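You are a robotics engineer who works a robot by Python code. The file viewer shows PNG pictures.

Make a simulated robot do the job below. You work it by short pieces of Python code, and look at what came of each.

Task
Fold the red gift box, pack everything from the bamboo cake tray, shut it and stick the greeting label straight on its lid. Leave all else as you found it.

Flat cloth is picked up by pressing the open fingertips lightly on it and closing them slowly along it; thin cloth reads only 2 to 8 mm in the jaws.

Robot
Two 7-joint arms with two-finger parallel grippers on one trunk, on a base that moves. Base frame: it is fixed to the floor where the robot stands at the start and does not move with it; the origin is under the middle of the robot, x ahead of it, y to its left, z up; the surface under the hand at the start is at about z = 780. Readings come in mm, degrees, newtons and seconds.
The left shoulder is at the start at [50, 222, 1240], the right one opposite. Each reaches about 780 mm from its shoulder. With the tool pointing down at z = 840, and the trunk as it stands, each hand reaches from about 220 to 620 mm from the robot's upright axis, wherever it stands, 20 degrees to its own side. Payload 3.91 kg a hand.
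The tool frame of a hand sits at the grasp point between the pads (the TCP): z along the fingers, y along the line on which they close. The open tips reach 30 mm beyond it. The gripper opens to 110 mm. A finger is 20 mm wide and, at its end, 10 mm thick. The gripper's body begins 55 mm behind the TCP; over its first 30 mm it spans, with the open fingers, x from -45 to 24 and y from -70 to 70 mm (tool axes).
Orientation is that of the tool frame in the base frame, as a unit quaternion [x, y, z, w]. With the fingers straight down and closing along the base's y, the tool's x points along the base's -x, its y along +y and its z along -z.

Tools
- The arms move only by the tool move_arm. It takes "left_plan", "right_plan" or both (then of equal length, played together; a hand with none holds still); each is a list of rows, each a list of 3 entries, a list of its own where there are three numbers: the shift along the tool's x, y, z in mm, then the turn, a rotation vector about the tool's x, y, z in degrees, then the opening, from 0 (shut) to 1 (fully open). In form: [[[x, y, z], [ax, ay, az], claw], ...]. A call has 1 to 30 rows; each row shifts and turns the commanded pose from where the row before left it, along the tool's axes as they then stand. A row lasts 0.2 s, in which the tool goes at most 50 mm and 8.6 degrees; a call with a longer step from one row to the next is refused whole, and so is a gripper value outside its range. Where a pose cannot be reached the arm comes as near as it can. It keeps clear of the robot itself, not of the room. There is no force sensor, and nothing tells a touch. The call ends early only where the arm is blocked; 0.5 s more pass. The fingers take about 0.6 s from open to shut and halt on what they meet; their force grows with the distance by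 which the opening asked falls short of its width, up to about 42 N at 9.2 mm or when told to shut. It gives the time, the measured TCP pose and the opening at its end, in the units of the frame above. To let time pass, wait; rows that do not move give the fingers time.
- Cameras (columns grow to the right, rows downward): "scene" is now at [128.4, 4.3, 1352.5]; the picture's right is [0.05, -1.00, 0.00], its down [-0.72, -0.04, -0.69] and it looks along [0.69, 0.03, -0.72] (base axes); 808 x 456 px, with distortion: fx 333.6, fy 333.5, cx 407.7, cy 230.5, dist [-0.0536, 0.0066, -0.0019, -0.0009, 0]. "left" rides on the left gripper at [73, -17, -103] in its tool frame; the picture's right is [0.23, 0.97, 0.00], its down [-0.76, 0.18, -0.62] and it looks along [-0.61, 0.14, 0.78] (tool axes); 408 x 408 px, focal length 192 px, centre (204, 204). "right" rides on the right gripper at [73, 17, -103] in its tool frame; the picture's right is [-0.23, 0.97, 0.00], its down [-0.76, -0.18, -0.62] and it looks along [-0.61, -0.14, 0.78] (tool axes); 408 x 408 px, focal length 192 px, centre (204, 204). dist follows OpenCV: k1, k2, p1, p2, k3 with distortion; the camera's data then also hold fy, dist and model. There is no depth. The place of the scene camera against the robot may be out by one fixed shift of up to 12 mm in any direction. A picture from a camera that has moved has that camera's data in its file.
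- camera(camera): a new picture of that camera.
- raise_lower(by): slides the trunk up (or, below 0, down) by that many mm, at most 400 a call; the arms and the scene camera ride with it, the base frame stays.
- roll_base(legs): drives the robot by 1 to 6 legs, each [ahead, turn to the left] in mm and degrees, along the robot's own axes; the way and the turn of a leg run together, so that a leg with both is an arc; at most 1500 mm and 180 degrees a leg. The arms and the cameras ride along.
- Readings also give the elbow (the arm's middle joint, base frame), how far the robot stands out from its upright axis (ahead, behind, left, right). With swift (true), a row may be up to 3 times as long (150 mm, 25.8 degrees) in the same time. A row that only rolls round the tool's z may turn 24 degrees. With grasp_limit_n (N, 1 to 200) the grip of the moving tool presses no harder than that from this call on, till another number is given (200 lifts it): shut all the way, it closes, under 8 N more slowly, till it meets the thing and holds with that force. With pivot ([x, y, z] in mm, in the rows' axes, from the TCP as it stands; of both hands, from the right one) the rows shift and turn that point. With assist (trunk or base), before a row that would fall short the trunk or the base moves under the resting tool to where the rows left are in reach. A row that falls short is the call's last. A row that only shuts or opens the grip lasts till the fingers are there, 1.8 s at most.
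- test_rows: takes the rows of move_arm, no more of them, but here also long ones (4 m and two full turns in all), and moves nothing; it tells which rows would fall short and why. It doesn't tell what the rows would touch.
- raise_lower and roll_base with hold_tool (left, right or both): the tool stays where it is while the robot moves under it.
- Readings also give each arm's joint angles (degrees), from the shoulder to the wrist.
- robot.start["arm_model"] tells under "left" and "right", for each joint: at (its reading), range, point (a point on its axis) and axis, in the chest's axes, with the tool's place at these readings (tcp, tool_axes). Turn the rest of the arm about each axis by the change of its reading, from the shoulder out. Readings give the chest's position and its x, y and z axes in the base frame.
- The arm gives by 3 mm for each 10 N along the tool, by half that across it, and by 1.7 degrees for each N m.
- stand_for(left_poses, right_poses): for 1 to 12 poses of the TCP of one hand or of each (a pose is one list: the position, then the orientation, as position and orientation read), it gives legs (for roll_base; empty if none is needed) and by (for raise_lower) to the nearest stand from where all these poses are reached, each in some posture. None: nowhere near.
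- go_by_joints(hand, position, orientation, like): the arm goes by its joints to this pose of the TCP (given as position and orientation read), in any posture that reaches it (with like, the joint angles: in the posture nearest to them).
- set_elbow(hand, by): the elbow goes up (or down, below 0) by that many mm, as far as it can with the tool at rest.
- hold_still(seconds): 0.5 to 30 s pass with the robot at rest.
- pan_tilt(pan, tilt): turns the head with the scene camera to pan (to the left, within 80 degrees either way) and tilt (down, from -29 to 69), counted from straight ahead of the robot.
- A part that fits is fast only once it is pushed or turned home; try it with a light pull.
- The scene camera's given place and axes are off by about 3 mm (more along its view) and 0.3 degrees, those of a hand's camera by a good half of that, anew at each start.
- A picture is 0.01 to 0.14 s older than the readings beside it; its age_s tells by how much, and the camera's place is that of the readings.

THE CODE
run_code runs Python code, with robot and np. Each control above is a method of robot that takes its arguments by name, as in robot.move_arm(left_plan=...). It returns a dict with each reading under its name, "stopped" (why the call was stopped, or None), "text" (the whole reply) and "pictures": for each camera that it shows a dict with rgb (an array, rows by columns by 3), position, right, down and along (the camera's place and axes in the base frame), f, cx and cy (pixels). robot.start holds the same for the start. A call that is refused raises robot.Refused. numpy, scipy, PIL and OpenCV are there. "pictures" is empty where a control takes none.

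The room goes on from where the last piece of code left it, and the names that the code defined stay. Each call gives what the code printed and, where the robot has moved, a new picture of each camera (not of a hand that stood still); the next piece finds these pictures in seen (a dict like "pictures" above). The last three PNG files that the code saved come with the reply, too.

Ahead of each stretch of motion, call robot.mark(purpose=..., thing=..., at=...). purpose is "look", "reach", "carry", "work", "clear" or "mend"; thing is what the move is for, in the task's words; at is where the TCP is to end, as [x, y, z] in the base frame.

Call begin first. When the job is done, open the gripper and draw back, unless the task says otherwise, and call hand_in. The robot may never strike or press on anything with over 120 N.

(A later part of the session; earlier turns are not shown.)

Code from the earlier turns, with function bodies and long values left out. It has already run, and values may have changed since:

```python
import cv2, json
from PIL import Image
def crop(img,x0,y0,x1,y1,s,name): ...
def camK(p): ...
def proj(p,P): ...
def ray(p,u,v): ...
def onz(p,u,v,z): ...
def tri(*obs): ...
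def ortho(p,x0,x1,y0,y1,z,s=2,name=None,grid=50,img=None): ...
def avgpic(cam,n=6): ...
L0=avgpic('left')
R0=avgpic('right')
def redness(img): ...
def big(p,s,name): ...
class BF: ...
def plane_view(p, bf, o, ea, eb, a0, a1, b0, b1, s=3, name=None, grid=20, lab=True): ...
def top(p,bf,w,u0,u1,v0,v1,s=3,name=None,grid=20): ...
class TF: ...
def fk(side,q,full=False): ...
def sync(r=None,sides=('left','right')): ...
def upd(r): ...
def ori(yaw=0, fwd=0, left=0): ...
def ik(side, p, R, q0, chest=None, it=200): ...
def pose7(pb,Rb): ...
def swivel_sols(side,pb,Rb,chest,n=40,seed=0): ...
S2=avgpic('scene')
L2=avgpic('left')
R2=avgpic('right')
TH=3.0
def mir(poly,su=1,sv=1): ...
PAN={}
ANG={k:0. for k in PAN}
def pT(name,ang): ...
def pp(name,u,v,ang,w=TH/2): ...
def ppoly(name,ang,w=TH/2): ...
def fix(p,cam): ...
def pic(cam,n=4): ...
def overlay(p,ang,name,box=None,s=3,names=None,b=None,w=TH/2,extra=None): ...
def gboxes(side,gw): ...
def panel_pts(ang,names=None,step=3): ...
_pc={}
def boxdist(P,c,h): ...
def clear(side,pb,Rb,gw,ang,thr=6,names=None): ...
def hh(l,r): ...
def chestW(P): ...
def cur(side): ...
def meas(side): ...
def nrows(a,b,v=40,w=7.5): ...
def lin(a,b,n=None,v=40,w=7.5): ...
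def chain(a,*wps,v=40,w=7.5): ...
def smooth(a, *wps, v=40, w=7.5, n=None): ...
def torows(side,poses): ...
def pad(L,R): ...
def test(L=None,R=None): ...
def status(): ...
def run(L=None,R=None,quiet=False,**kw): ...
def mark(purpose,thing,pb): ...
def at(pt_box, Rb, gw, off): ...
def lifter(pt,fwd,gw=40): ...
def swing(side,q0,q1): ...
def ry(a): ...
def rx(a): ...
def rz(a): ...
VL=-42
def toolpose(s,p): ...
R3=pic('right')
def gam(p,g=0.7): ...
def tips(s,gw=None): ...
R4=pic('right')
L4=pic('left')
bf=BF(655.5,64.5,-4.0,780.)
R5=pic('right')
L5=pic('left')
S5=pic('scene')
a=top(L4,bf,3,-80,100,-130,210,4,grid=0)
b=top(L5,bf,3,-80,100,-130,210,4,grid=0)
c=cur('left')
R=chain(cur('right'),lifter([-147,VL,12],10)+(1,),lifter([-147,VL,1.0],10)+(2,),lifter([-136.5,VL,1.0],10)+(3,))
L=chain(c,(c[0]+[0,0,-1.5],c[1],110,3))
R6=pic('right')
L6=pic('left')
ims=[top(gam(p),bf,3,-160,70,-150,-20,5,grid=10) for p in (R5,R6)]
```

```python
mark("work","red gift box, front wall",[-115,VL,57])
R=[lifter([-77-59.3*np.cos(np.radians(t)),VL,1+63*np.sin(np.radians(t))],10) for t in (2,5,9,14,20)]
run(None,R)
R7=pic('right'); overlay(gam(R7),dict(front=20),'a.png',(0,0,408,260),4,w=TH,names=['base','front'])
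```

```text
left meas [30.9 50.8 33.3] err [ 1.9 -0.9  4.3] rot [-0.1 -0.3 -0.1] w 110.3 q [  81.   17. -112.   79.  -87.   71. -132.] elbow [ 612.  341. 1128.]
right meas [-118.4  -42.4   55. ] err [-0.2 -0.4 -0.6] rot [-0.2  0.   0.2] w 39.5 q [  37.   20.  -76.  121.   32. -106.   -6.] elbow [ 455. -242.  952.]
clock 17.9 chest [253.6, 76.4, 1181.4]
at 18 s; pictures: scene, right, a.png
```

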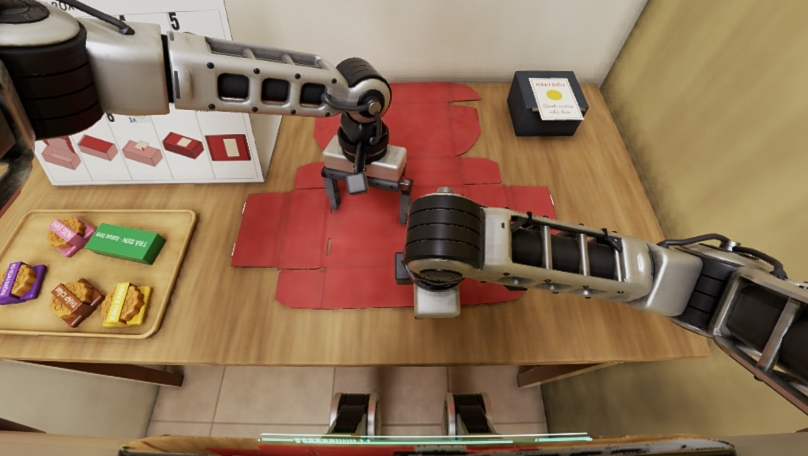

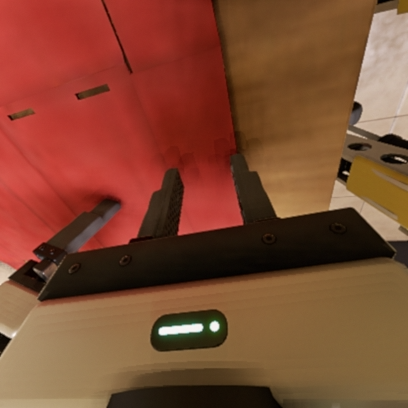

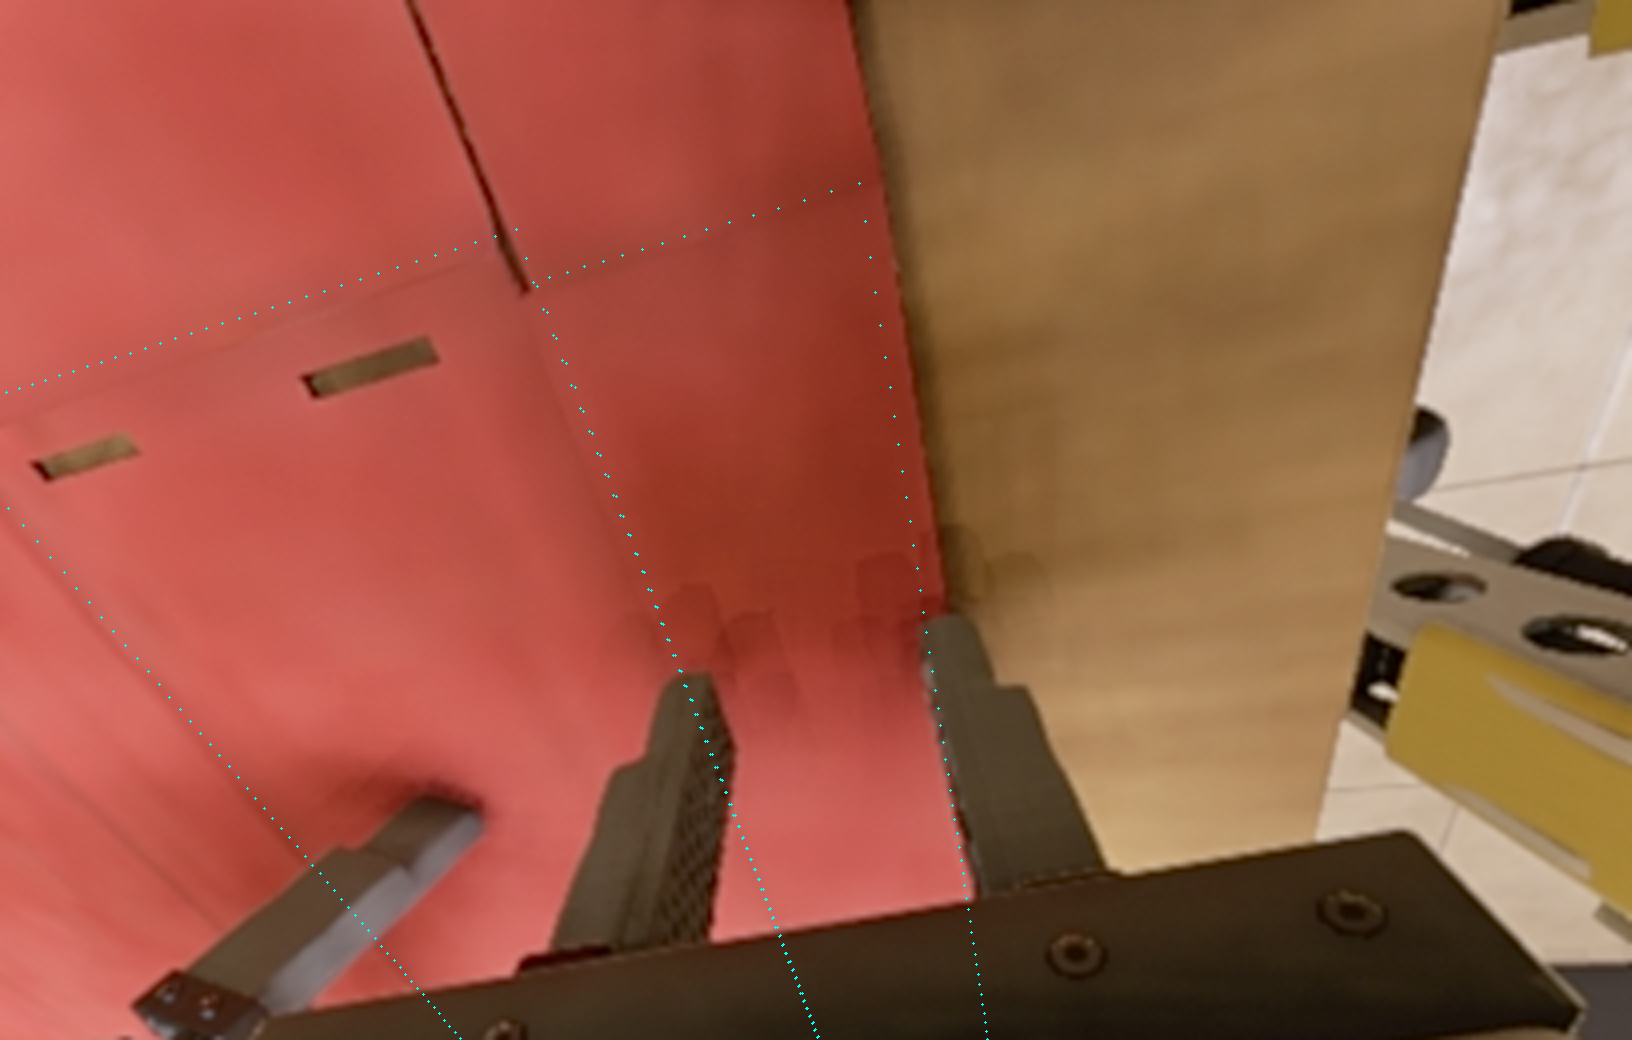

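```python
from scipy.ndimage import map_coordinates, gaussian_filter
from scipy.optimize import least_squares
TH=2.5; _pc.clear()
def redmap(img):
    f=img.astype(np.float32)+2
    return np.log(f[...,0])-2*np.log(f[...,1])+np.log(f[...,2])   # red high, wood and grey near 0
def free_pts(names,step=6):
    out=[]
    for n in names:
        P=np.array(PAN[n][3],float); c=P.mean(0); P=np.vstack([P,P[:1]])
        for i in range(len(P)-1):
            d=P[i+1]-P[i]; l=np.linalg.norm(d)
            if l<8: continue
            nr=np.array([d[1],-d[0]])/l
            if nr@((P[i]+P[i+1])/2-c)<0: nr=-nr
            for t in np.arange(3,l-2,step): out.append((n,P[i]+d*t/l,nr))
    return out
def silfit(ps,ang,b0,names=None,free=(),rng=8,it=3,verbose=True,fixpose=False):
    F=free_pts(names or list(PAN)); x=np.array([b0.o[0],b0.o[1],b0.yaw]+[ang.get(k,0) for k in free],float)
    def model(x,sel,off=0):
        b=BF(x[0],x[1],x[2],b0.o[2]); a=dict(ang); a.update(dict(zip(free,x[3:]))); T={n:pT(n,a) for n in PAN}
        return b.W(np.array([T[n][0]@np.r_[p+off*nr,TH*0.7]+T[n][1] for n,p,nr in sel]))
    for k in range(it):
        obs=[]
        for p in ps:
            M=gaussian_filter(redmap(p['rgb']),0.6); A=proj(p,model(x,F)); B=proj(p,model(x,F,1.)); sel=[];tg=[];nn=[]
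            for i in range(len(F)):
                d=B[i]-A[i]; sc=np.linalg.norm(d)
                if sc<0.1 or not(5<A[i,0]<M.shape[1]-5 and 5<A[i,1]<M.shape[0]-5): continue
                d/=sc; R_=max(3,rng*sc/(1+k)); ts=np.arange(-R_,R_+.01,0.25); v=map_coordinates(M,[A[i,1]+ts*d[1],A[i,0]+ts*d[0]],order=1)
                if v[:3].mean()<0.6 or v[-3:].mean()>0.25: continue
                mid=(v[:3].mean()+v[-3:].mean())/2; j=np.argmax(v<mid); t=ts[j-1]+0.25*(v[j-1]-mid)/(v[j-1]-v[j])
                sel.append(F[i]); tg.append(A[i]+t*d); nn.append(d/sc)
            if sel: obs.append((p,sel,np.array(tg),np.array(nn)))
        x0=x.copy()
        def res(x): return np.concatenate([((proj(p,model(x,sel))-tg)*nn).sum(1) for p,sel,tg,nn in obs]+[(x[:3]-x0[:3])*(100 if fixpose else 0.01),(x[3:]-x0[3:])*0.02])
        s=least_squares(res,x,loss='soft_l1',f_scale=0.7); x=s.x
    if verbose: print('fit',x.round(2),'n',[len(o[1]) for o in obs],'mad',np.median(np.abs(s.fun)).round(2))
    return BF(x[0],x[1],x[2],b0.o[2]),dict(zip(free,x[3:]))
S7=pic('scene'); L7=pic('left')
silfit([fix(S2,'scene')],ANG,bf); silfit([L0],ANG,bf); silfit([L2],ANG,bf); silfit([R2],ANG,bf)
b7,_=silfit([S7],ANG,bf)
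silfit([fix(S2,'scene'),L0,L2,R0,R2],ANG,bf,free=('front','sideL','sideR','innerL','innerR','feL','feR','beL','beR'))
overlay(S7,ANG,'a.png',(210,70,560,330),4,w=TH,b=b7)
```

```text
fit [658.4   64.84  -3.96] n [306] mad 1.52
fit [655.59  63.74  -3.87] n [193] mad 0.77
fit [658.49  65.98  -4.19] n [170] mad 1.11
fit [656.38  66.61  -3.97] n [55] mad 0.28
fit [659.8   62.8   -2.75] n [238] mad 0.92
fit [ 6.5696e+02  6.5470e+01 -4.1800e+00 -3.4000e+00 -2.2600e+00  5.5000e-01
  6.3300e+00  3.2200e+00  8.9000e-01  3.6700e+00  8.2000e-01  4.3200e+00] n [280, 194, 178, 54, 53] mad 0.88
at 18 s; pictures: a.png
```

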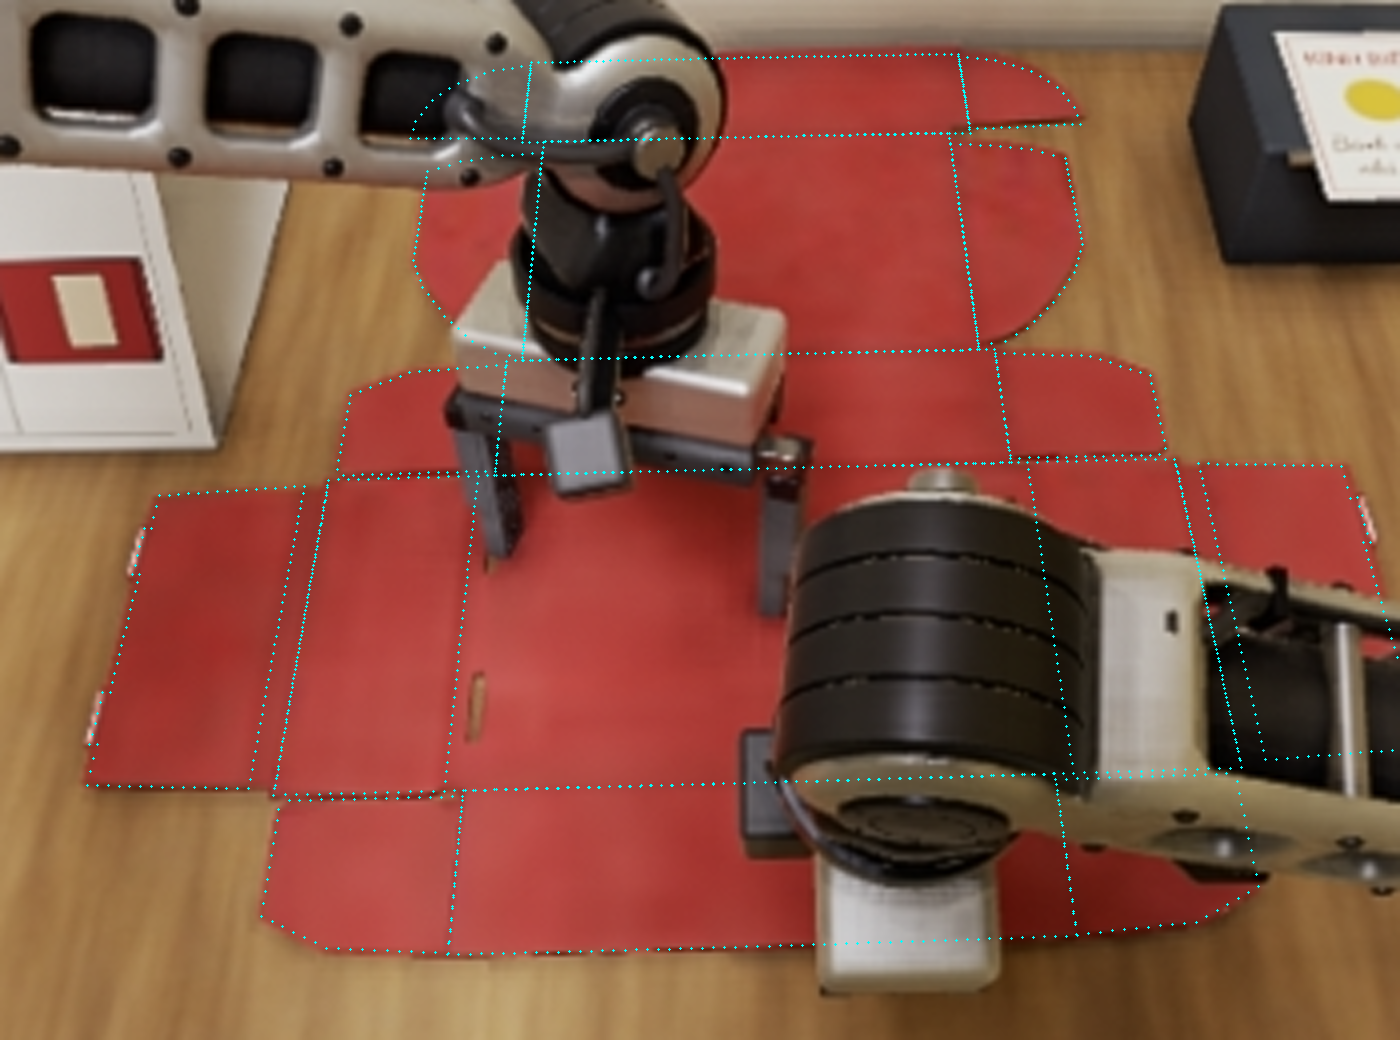

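```python
bf=BF(656.9,62.6,-2.8,780.)
VL=-8
def lf(pt,fwd,gw=80): return lifter(pt,fwd,gw)
print(hh(cur('left'),lf([-140,VL,0],2.5)),hh(cur('left'),lifter([-77,VL,50],20)),hh(cur('left'),lifter([-52,VL,45],32)))
mark("mend","red gift box, front wall",[-100,VL,32])
R=chain(cur('right'),lf([-148,VL,10],2.5)+(2,),lf([-146,VL,0.6],2.5)+(2,),lf([-138.5,VL,0.6],2.5)+(2,))
if 'every' in test(None,R):
    run(None,R)
    R8=pic('right')
    run(None,[lf([-138.3,VL,3],2.5),lf([-138,VL,7],2.5)])
    R9=pic('right')
    a=overlay(gam(R8),ANG,None,(170,90,330,240),5,w=TH,names=[]); b=overlay(gam(R9),ANG,None,(170,90,330,240),5,w=TH,names=[])
    Image.fromarray(np.hstack([a,b])).save('a.png')
    Image.fromarray(np.hstack([top(gam(p),bf,3,-160,70,-130,20,5,grid=10) for p in (R8,R9)])).save('b.png')
```

```text
(-0.4, 'cam', 'body2') (-3.1, 'cam', 'body') (-3.5, 'cam', 'body')
test 6 rows: every row is in reach
left meas [30.4 51.9 33.3] err [ 1.8 -0.9  4.3] rot [-0.1 -0.3 -0.1] w 110.3 q [  81.   17. -112.   79.  -87.   71. -132.] elbow [ 612.  341. 1128.]
right meas [-103.    -9.3   33.1] err [-3.1 -1.3  0.8] rot [-0.1  0.1  0.4] w 80.0 q [  38.   13.  -74.  108.   39. -103.  -12.] elbow [ 468. -213.  950.]
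clock 19.3 chest [253.5, 76.4, 1181.5]
left meas [30.6 51.9 33.3] err [ 2.  -1.   4.3] rot [-0.2 -0.3 -0. ] w 110.3 q [  81.   17. -112.   79.  -87.   71. -132.] elbow [ 612.  341. 1128.]
right meas [-100.2  -10.    37.8] err [-0.9 -2.  -0.9] rot [-0.1 -0.1  0.2] w 79.3 q [  38.   13.  -73.  108.   39. -104.  -12.] elbow [ 468. -212.  954.]
clock 20.0 chest [253.6, 76.4, 1181.5]
at 20 s; pictures: scene, right, a.png, b.png
```

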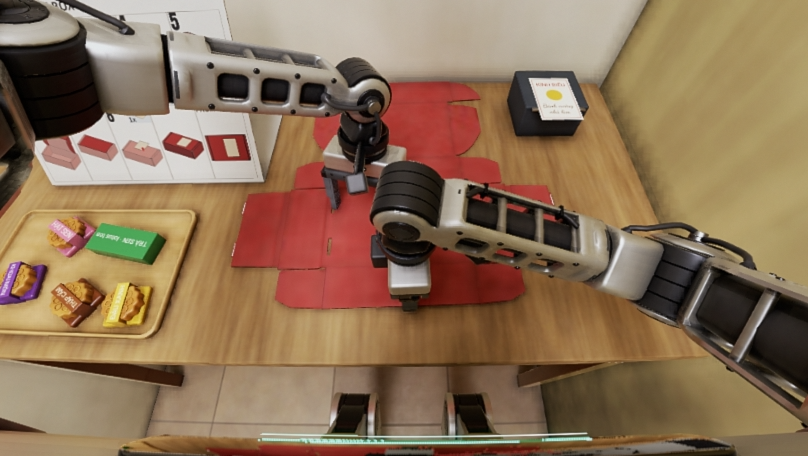

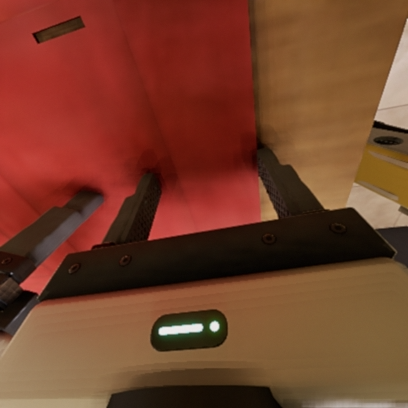

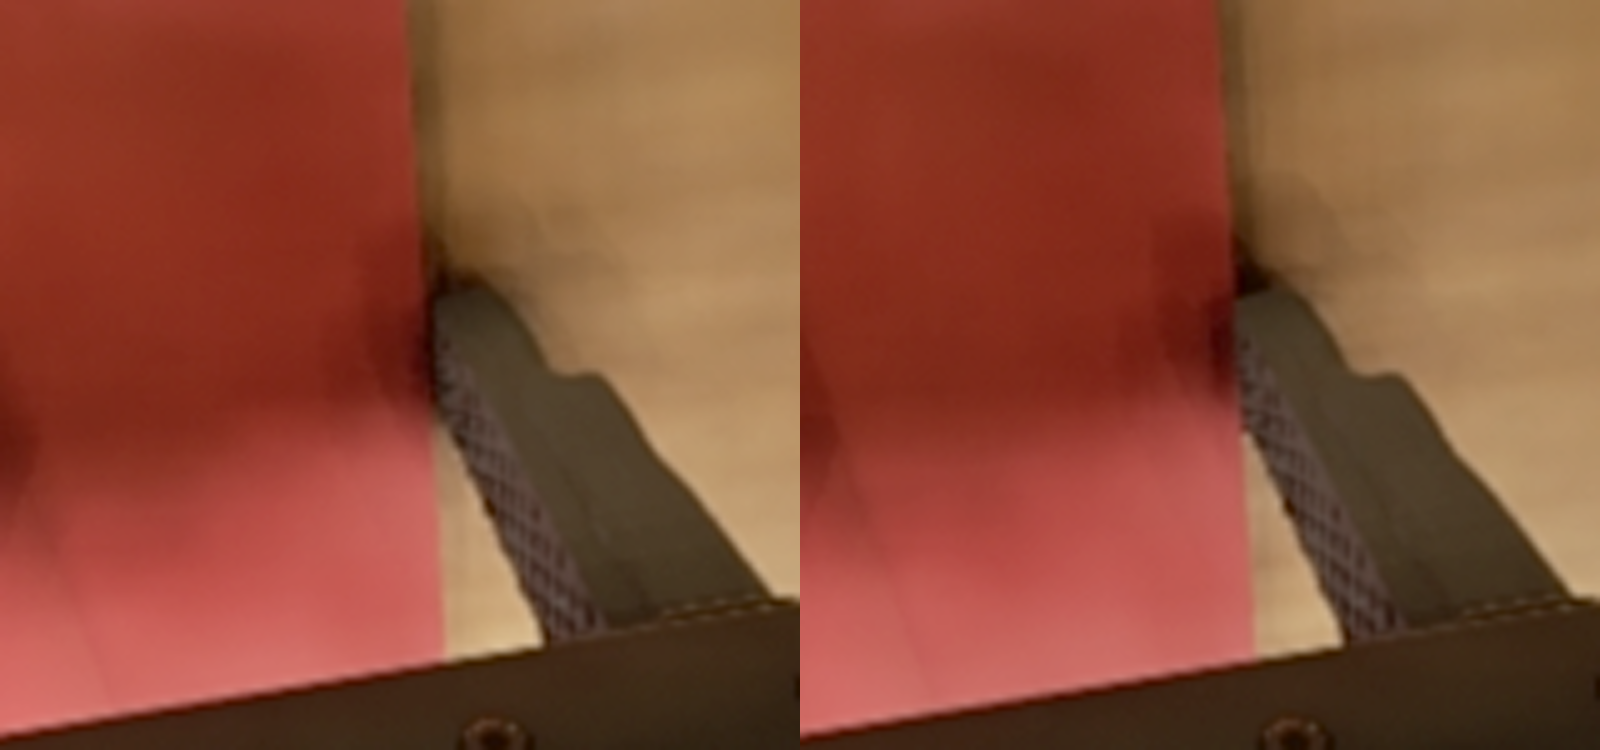

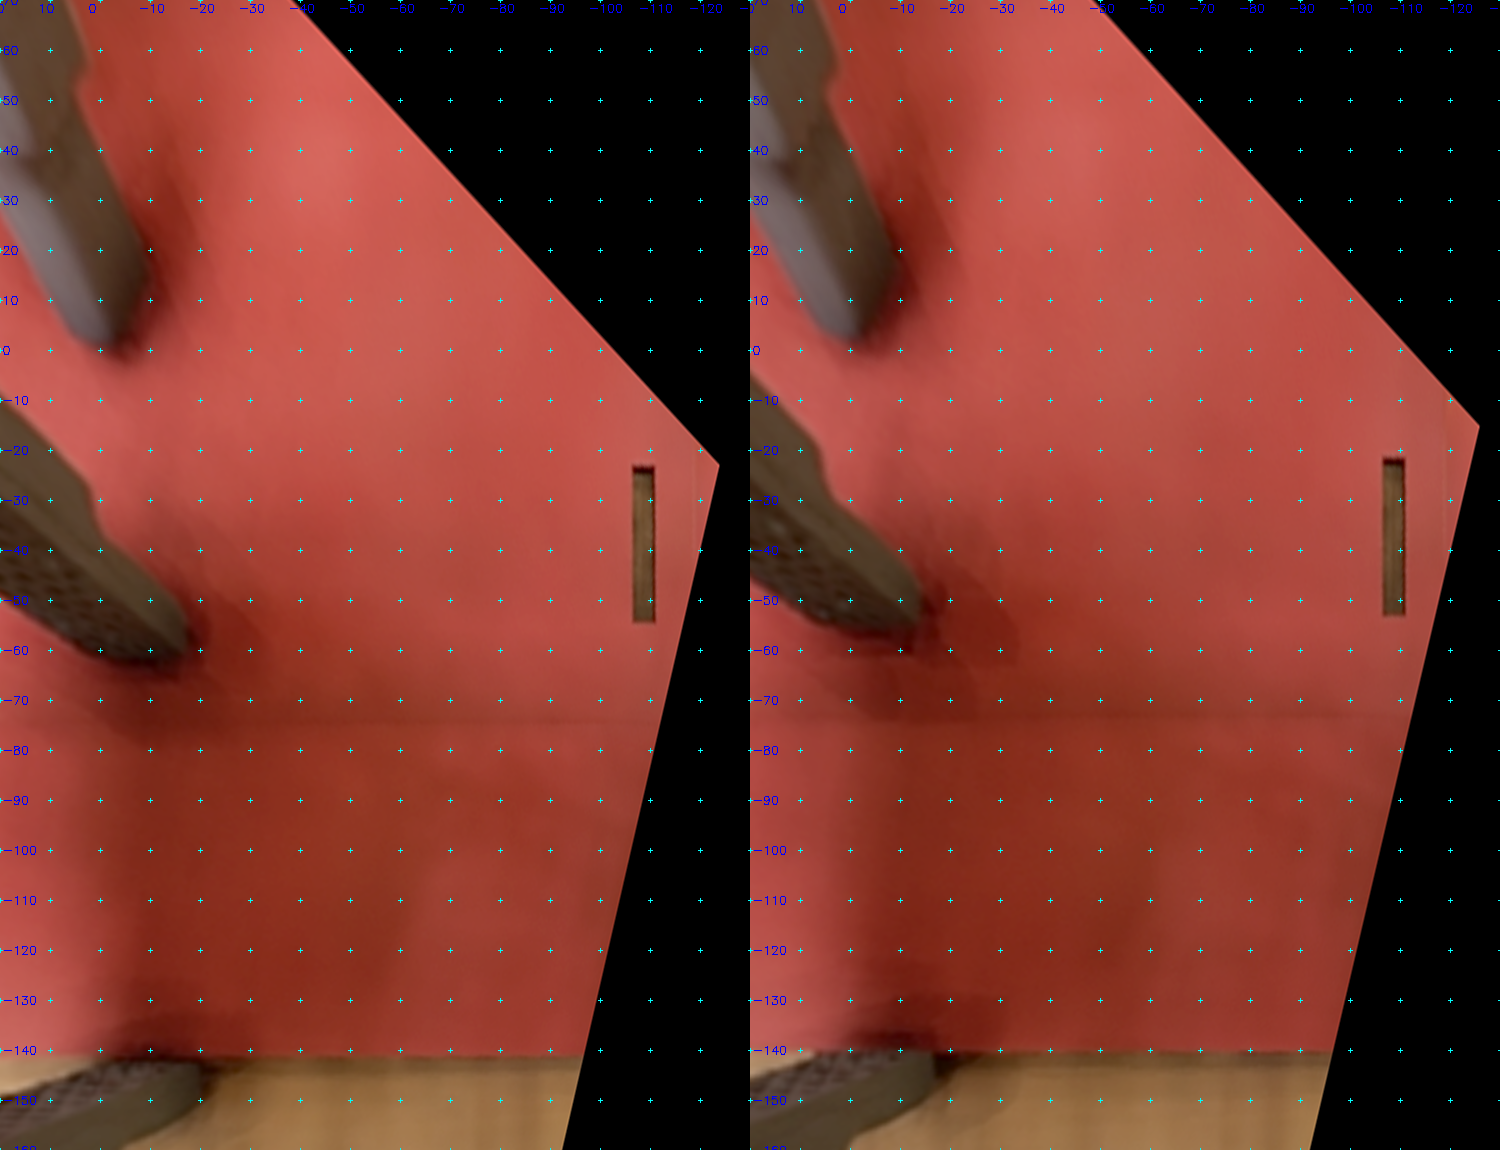

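```python
L9=pic('left'); S9=pic('scene')
ims=[cv2.resize(p['rgb'][20:240,240:408],None,fx=3,fy=3,interpolation=cv2.INTER_CUBIC) for p in (L5,L6,L7,L9)]
for im in ims:
    for y in range(0,660,60): cv2.line(im,(0,y),(20,y),(0,255,255),1)
Image.fromarray(np.hstack(ims)).save('a.png')
def slotc(p,box):
    x0,y0,x1,y1=box; M=redmap(p['rgb'])[y0:y1,x0:x1]; wgt=np.clip(0.5-M,0,None); ys,xs=np.mgrid[y0:y1,x0:x1]
    return np.array([(wgt*xs).sum(),(wgt*ys).sum()])/wgt.sum()
for p in (L4,L5,L6,L7,L9):
    c=slotc(p,(280,15,330,115)); print(c.round(2),bf.B(onz(p,*c,782.5)).round(1),toolpose('left',p)[0].round(1))
silfit([S9],ANG,bf)
```

```text
[301.03  67.77] [-40.9 119.3   2.5] [28.5 51.8 33.7]
[300.72  67.61] [-40.8 118.8   2.5] [28.9 51.6 33.7]
[300.85  67.56] [-40.  120.2   2.5] [29.7 53.1 34. ]
[298.97  67.33] [-39.7 118.7   2.5] [30.2 52.9 33.9]
[298.73  67.17] [-39.7 117.8   2.5] [30.4 52.2 33.8]
fit [661.1   62.42  -2.46] n [276] mad 1.09
at 20 s; pictures: none, as the robot has not moved
```

```python
ims=[]
for p in (fix(S2,'scene'),S5,S7,S9):
    b,a=silfit([p],ANG,bf,free=('front',),names=['front','feL','feR','sideL','innerL','beL','sideR','innerR','beR'],it=4)
    ims.append(top(p,b,2.5,-160,-50,90,220,4,grid=10))
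Image.fromarray(np.hstack(ims)).save('a.png')
```

```text
fit [657.72  65.57  -3.81  -3.87] n [170] mad 0.52
fit [657.89  64.84  -3.58  -2.68] n [164] mad 0.58
fit [660.34  63.82  -2.67  -3.06] n [157] mad 0.53
fit [661.02  63.27  -2.43  -2.03] n [183] mad 0.62
at 20 s; pictures: none, as the robot has not moved
```

View /workdir/runs/start0/a.png

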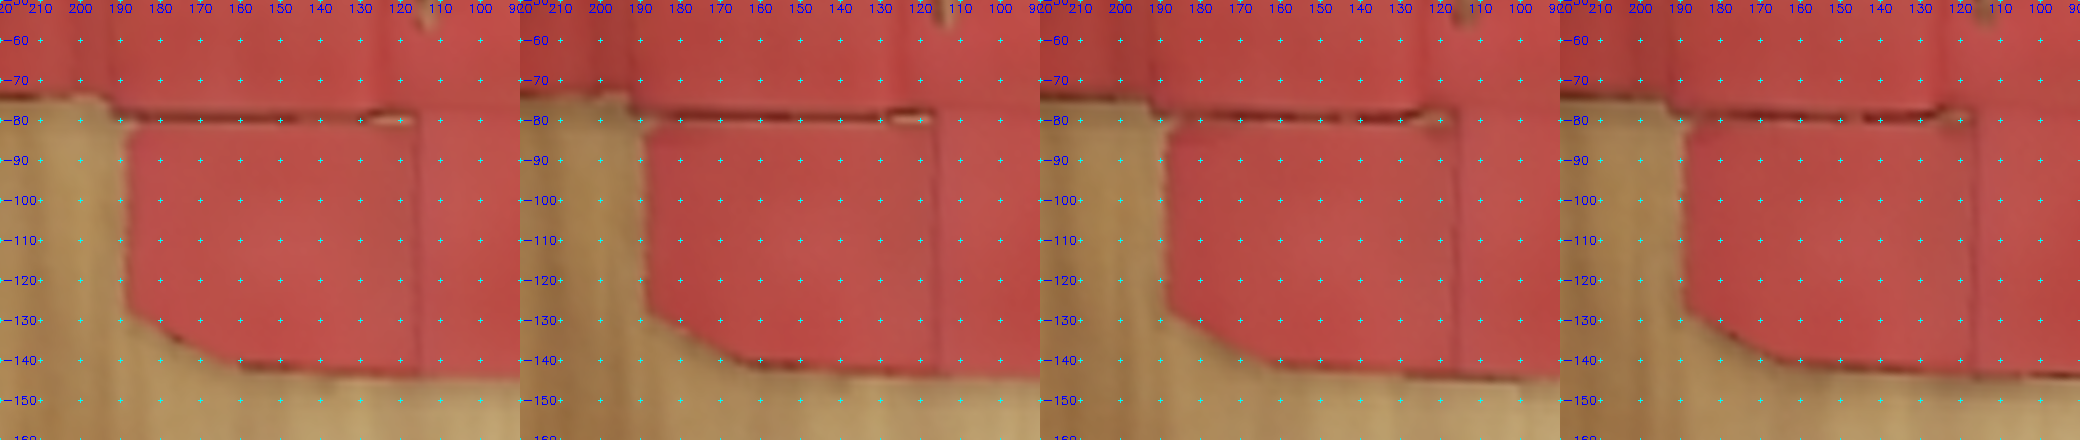

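```python
bf=BF(659.6,62.2,-2.45,780.)
mark("mend","red gift box, front wall",[-95,VL,48])
c=cur('left'); print(cur('right')[0])
R=[lf([-147,VL,5],3.5),lf([-147,VL,1.1],3.5),lf([-143,VL,1.1],3.5),lf([-138,VL,1.1],3.5),lf([-137,VL,3],3.5),lf([-136,VL,8],3.5),lf([-134,VL,16],5)]
L=chain(c,(c[0]+[0,0,-3.5],c[1],110,2))
run(L,R)
R10=pic('right'); S10=pic('scene')
b,a=silfit([S10],ANG,bf,free=('front',),names=['front','feL','feR','sideL','innerL','beL','sideR','innerR','beR'],it=4)
```

```text
[-102.10829905   -7.10876433   38.71622214]
left meas [29.6 52.2 34. ] err [ 3.4 -0.8  8.5] rot [-0.1 -0.5  0.3] w 110.2 q [  81.   16. -112.   78.  -87.   71. -132.] elbow [ 611.  338. 1125.]
right meas [-101.8   -8.5   47.2] err [-5.1 -0.5 -2.2] rot [-0.3  0.5  0.4] w 80.5 q [  39.   13.  -74.  110.   38. -104.  -12.] elbow [ 471. -211.  958.]
clock 21.8 chest [252.8, 77.4, 1179.8]
fit [663.2   63.05  -2.29   7.96] n [182] mad 0.74
at 22 s; pictures: scene, right
```

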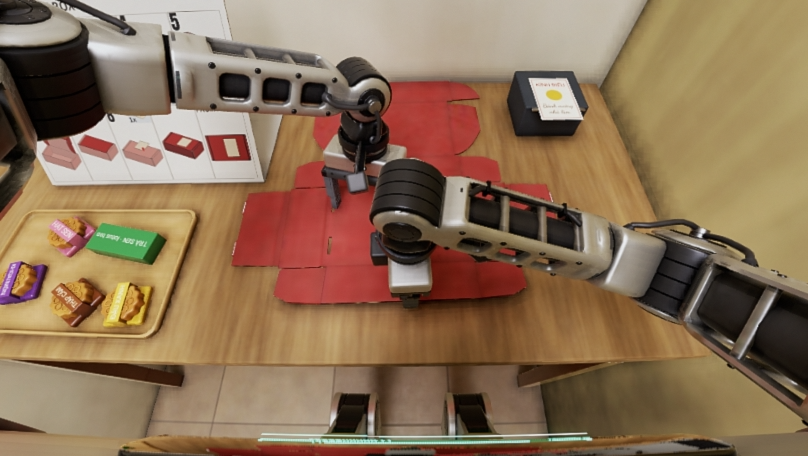

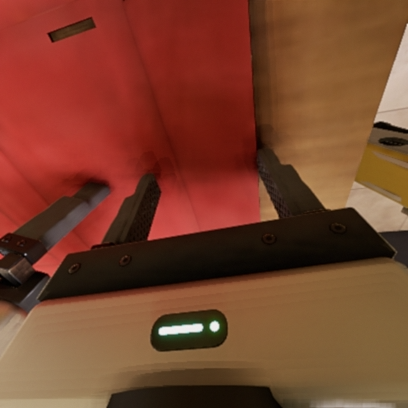

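```python
def arcF(t,r,tilt,gw=80,v=None): return lifter([-75-r*np.cos(np.radians(t)),VL if v is None else v,1.5+r*np.sin(np.radians(t))],tilt,gw)
R=[arcF(t,r,tl) for t,r,tl in [(21,60.5,8),(30,60.5,12),(40,60.5,16),(50,60.5,20),(60,60.5,24),(70,60.5,28)]]
print([hh(cur('left'),p)[0] for p in R])
mark("work","red gift box, front wall",R[-1][0])
if 'every' in test(None,R): run(None,R)
R11=pic('right'); S11=pic('scene')
overlay(S11,dict(front=70),'a.png',(210,150,560,330),4,w=TH,names=['base','front','feL','feR'],b=b)
```

```text
[0.1, 0.2, 1.2, 0.8, 0.4, 2.5]
test 6 rows: every row is in reach
left meas [29.7 52.  34.9] err [ 3.5 -1.   9.4] rot [-0.2 -0.8  0.2] w 110.2 q [  81.   16. -112.   79.  -87.   70. -132.] elbow [ 613.  341. 1125.]
right meas [-78.   -8.8 103. ] err [-3.5 -0.8 -0.6] rot [-0.4  0.7  0.2] w 79.9 q [  45.   14.  -80.  121.   20. -108.   -5.] elbow [ 490. -216.  973.]
clock 23.3 chest [253.1, 77.5, 1179.8]
at 23 s; pictures: scene, right, a.png
```

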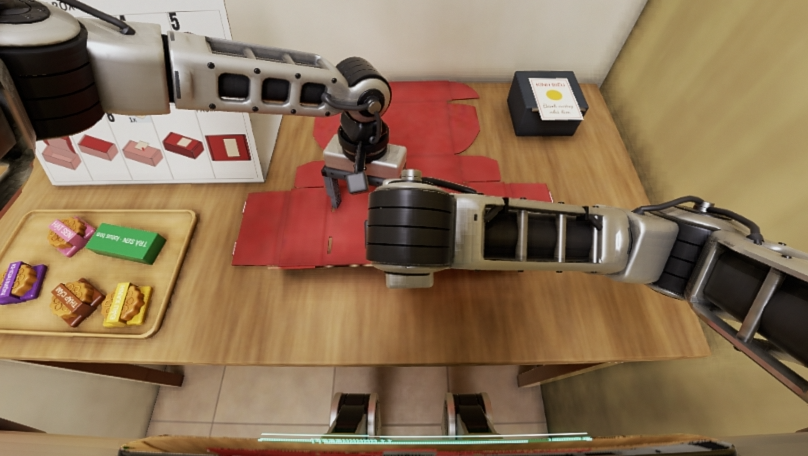

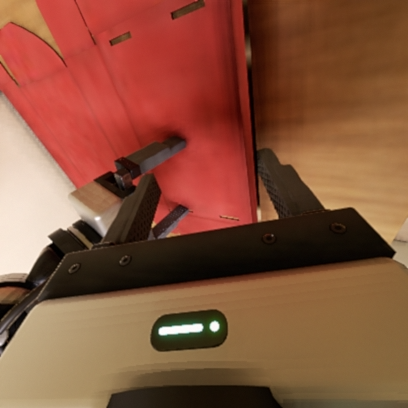

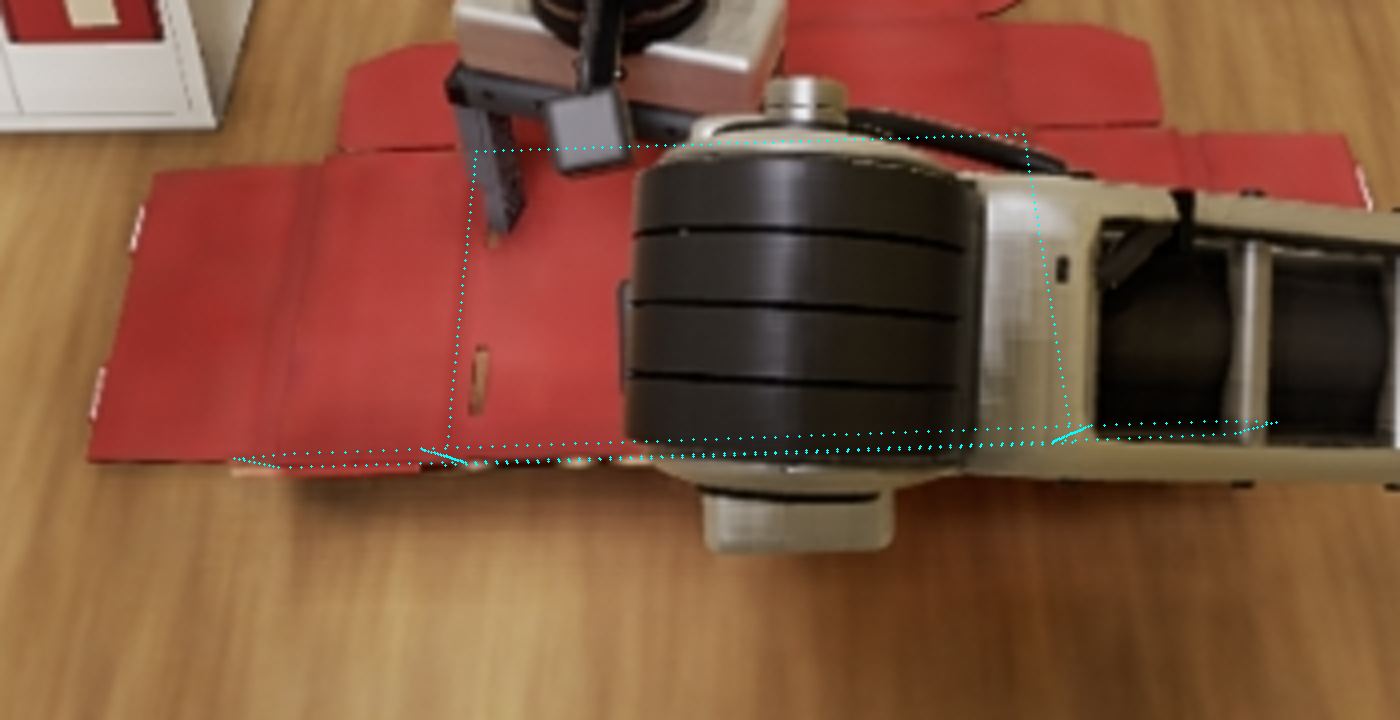

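```python
overlay(gam(R11),dict(front=64),'b.png',(100,0,340,240),5,w=TH/2,names=['base','front'],b=BF(661.5,62.2,-2.3,780.),extra=None)
VL2=-50
for t,r,tl,g in [(75,56,30,60),(90,54,33,40),(105,54,38,30),(120,54,45,30),(135,54,50,30)]:
    p=arcF(t,r,tl,g,VL2); print(t,p[0].round(),hh(cur('left'),p),clear('right',p[0],p[1],g,dict(front=t+2),thr=3))
```

```text
75 [-79. -50.  97.] (35.4, 'body', 'f-1') [('front', 'f+1', -0.9)]
90 [-75. -50.  92.] (37.7, 'body', 'f-1') [('front', 'f+1', -1.1)]
105 [-68. -50.  87.] (35.8, 'body', 'f-1') [('front', 'f+1', -0.8)]
120 [-59. -50.  80.] (31.3, 'body', 'f-1') [('front', 'f+1', -0.7)]
135 [-50. -50.  70.] (30.6, 'body', 'f-1') [('front', 'f+1', -1.5)]
at 23 s; pictures: b.png
```

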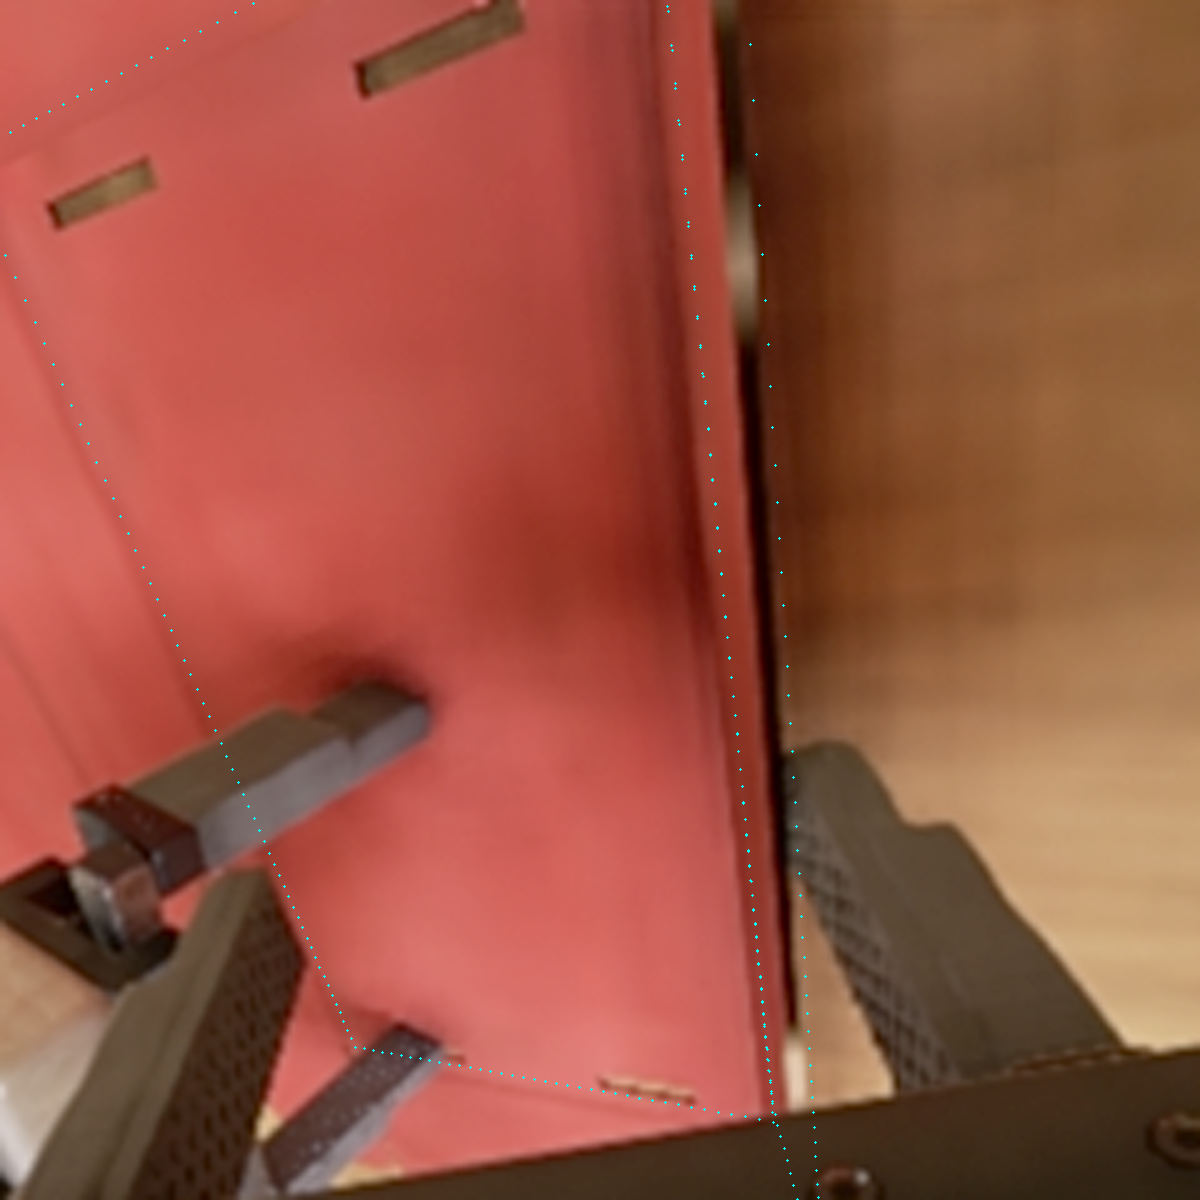

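View /workdir/runs/start0/b.png

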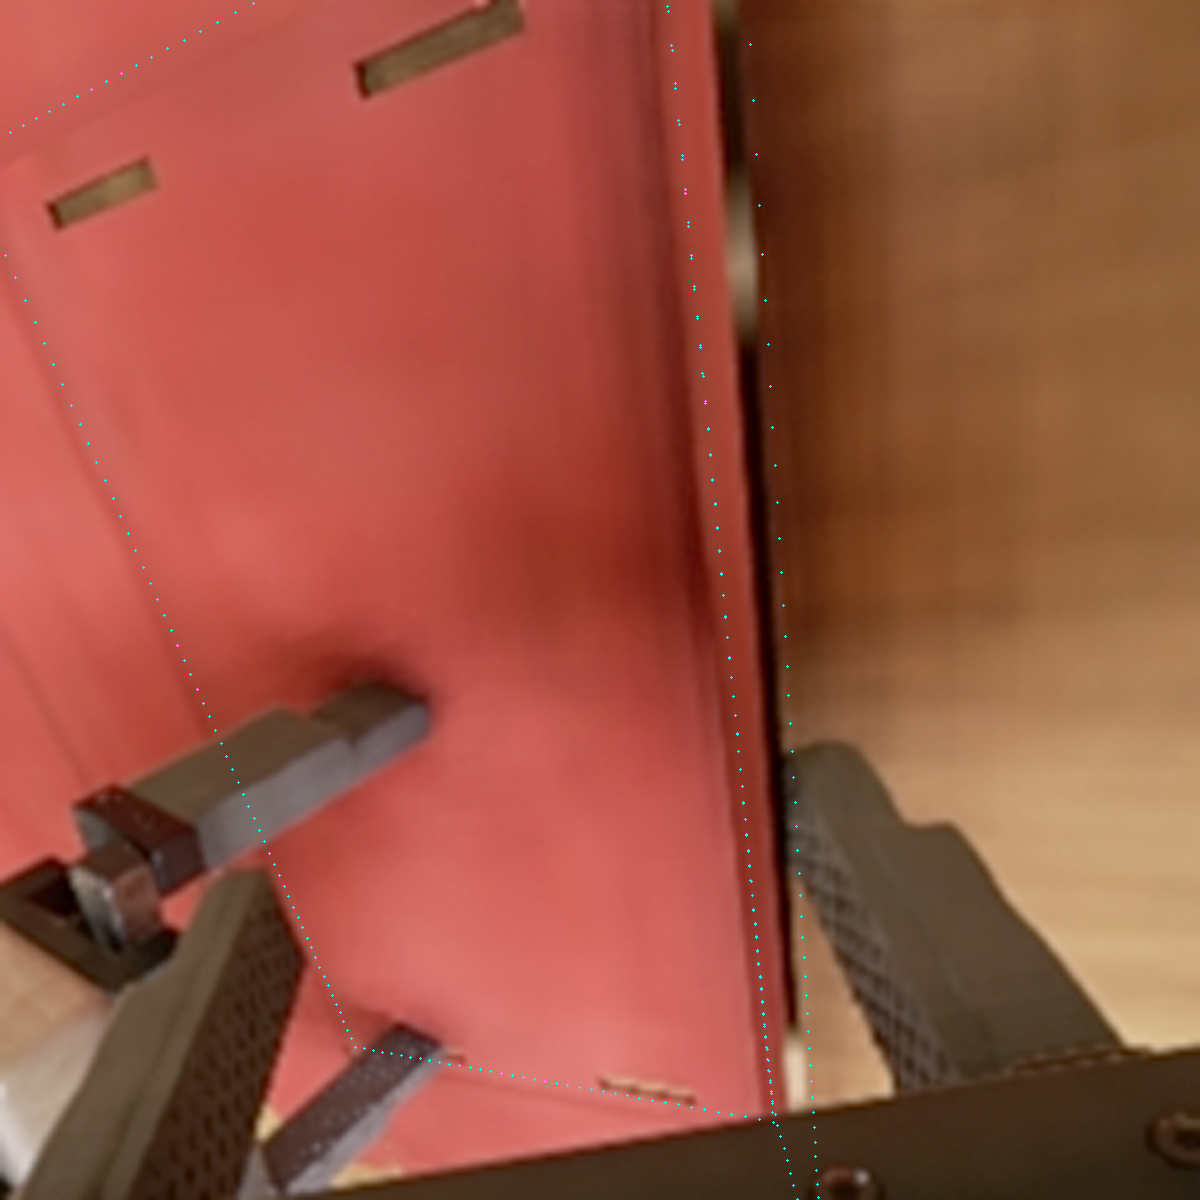

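```python
R=[arcF(t,r,tl,g) for t,r,tl,g in [(76,58,32,65),(84,57,36,50),(94,56,40,38),(104,56,43,30),(113,56,46,30),(120,56,48,30)]]
print([hh(cur('left'),p) for p in R])
mark("work","red gift box, front wall",R[-1][0])
if 'every' in test(None,R):
    run(None,R); S12=pic('scene'); R12=pic('right')
    R=[arcF(t,r,tl,g) for t,r,tl,g in [(105,58,44,30),(85,62,38,30),(65,72,32,30)]]
    run(None,R); S13=pic('scene'); R13=pic('right')
    bq=BF(663,63,-2.3,780.)
    a=overlay(S12,dict(front=118),None,(210,170,560,310),4,names=['front','feL','feR'],b=bq); b=overlay(S13,dict(front=90),None,(210,170,560,310),4,names=['front','feL','feR'],b=bq)
    Image.fromarray(np.vstack([a,b])).save('c.png')
```

```text
[(3.0, 'cam', 'body'), (6.0, 'cam', 'body'), (8.7, 'cam', 'body'), (7.1, 'cam', 'body'), (5.7, 'cam', 'body'), (3.3, 'cam', 'body')]
test 6 rows: every row is in reach
left meas [29.7 52.  34.9] err [ 3.5 -1.   9.4] rot [-0.2 -0.8  0.2] w 110.2 q [  81.   17. -112.   79.  -87.   70. -132.] elbow [ 613.  341. 1125.]
right meas [-62.1  -7.2  82.5] err [-2.8  0.8  1.3] rot [-0.2  0.   0.4] w 29.7 q [  45.   15.  -95.  119.   -5. -102.    2.] elbow [ 484. -223.  970.]
clock 25.0 chest [253.1, 77.3, 1179.9]
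left meas [29.7 52.  34.9] err [ 3.5 -1.   9.4] rot [-0.2 -0.7  0.2] w 110.2 q [  81.   16. -112.   79.  -87.   71. -132.] elbow [ 610.  339. 1126.]
right meas [-111.6   -7.4  100.4] err [-3.   0.6  0.3] rot [0.1 0.1 0.2] w 29.7 q [  42.   13.  -87.  126.   12. -112.   -0.] elbow [ 481. -217.  962.]
clock 26.1 chest [253.5, 77.5, 1181.0]
at 26 s; pictures: scene, right, c.png
```

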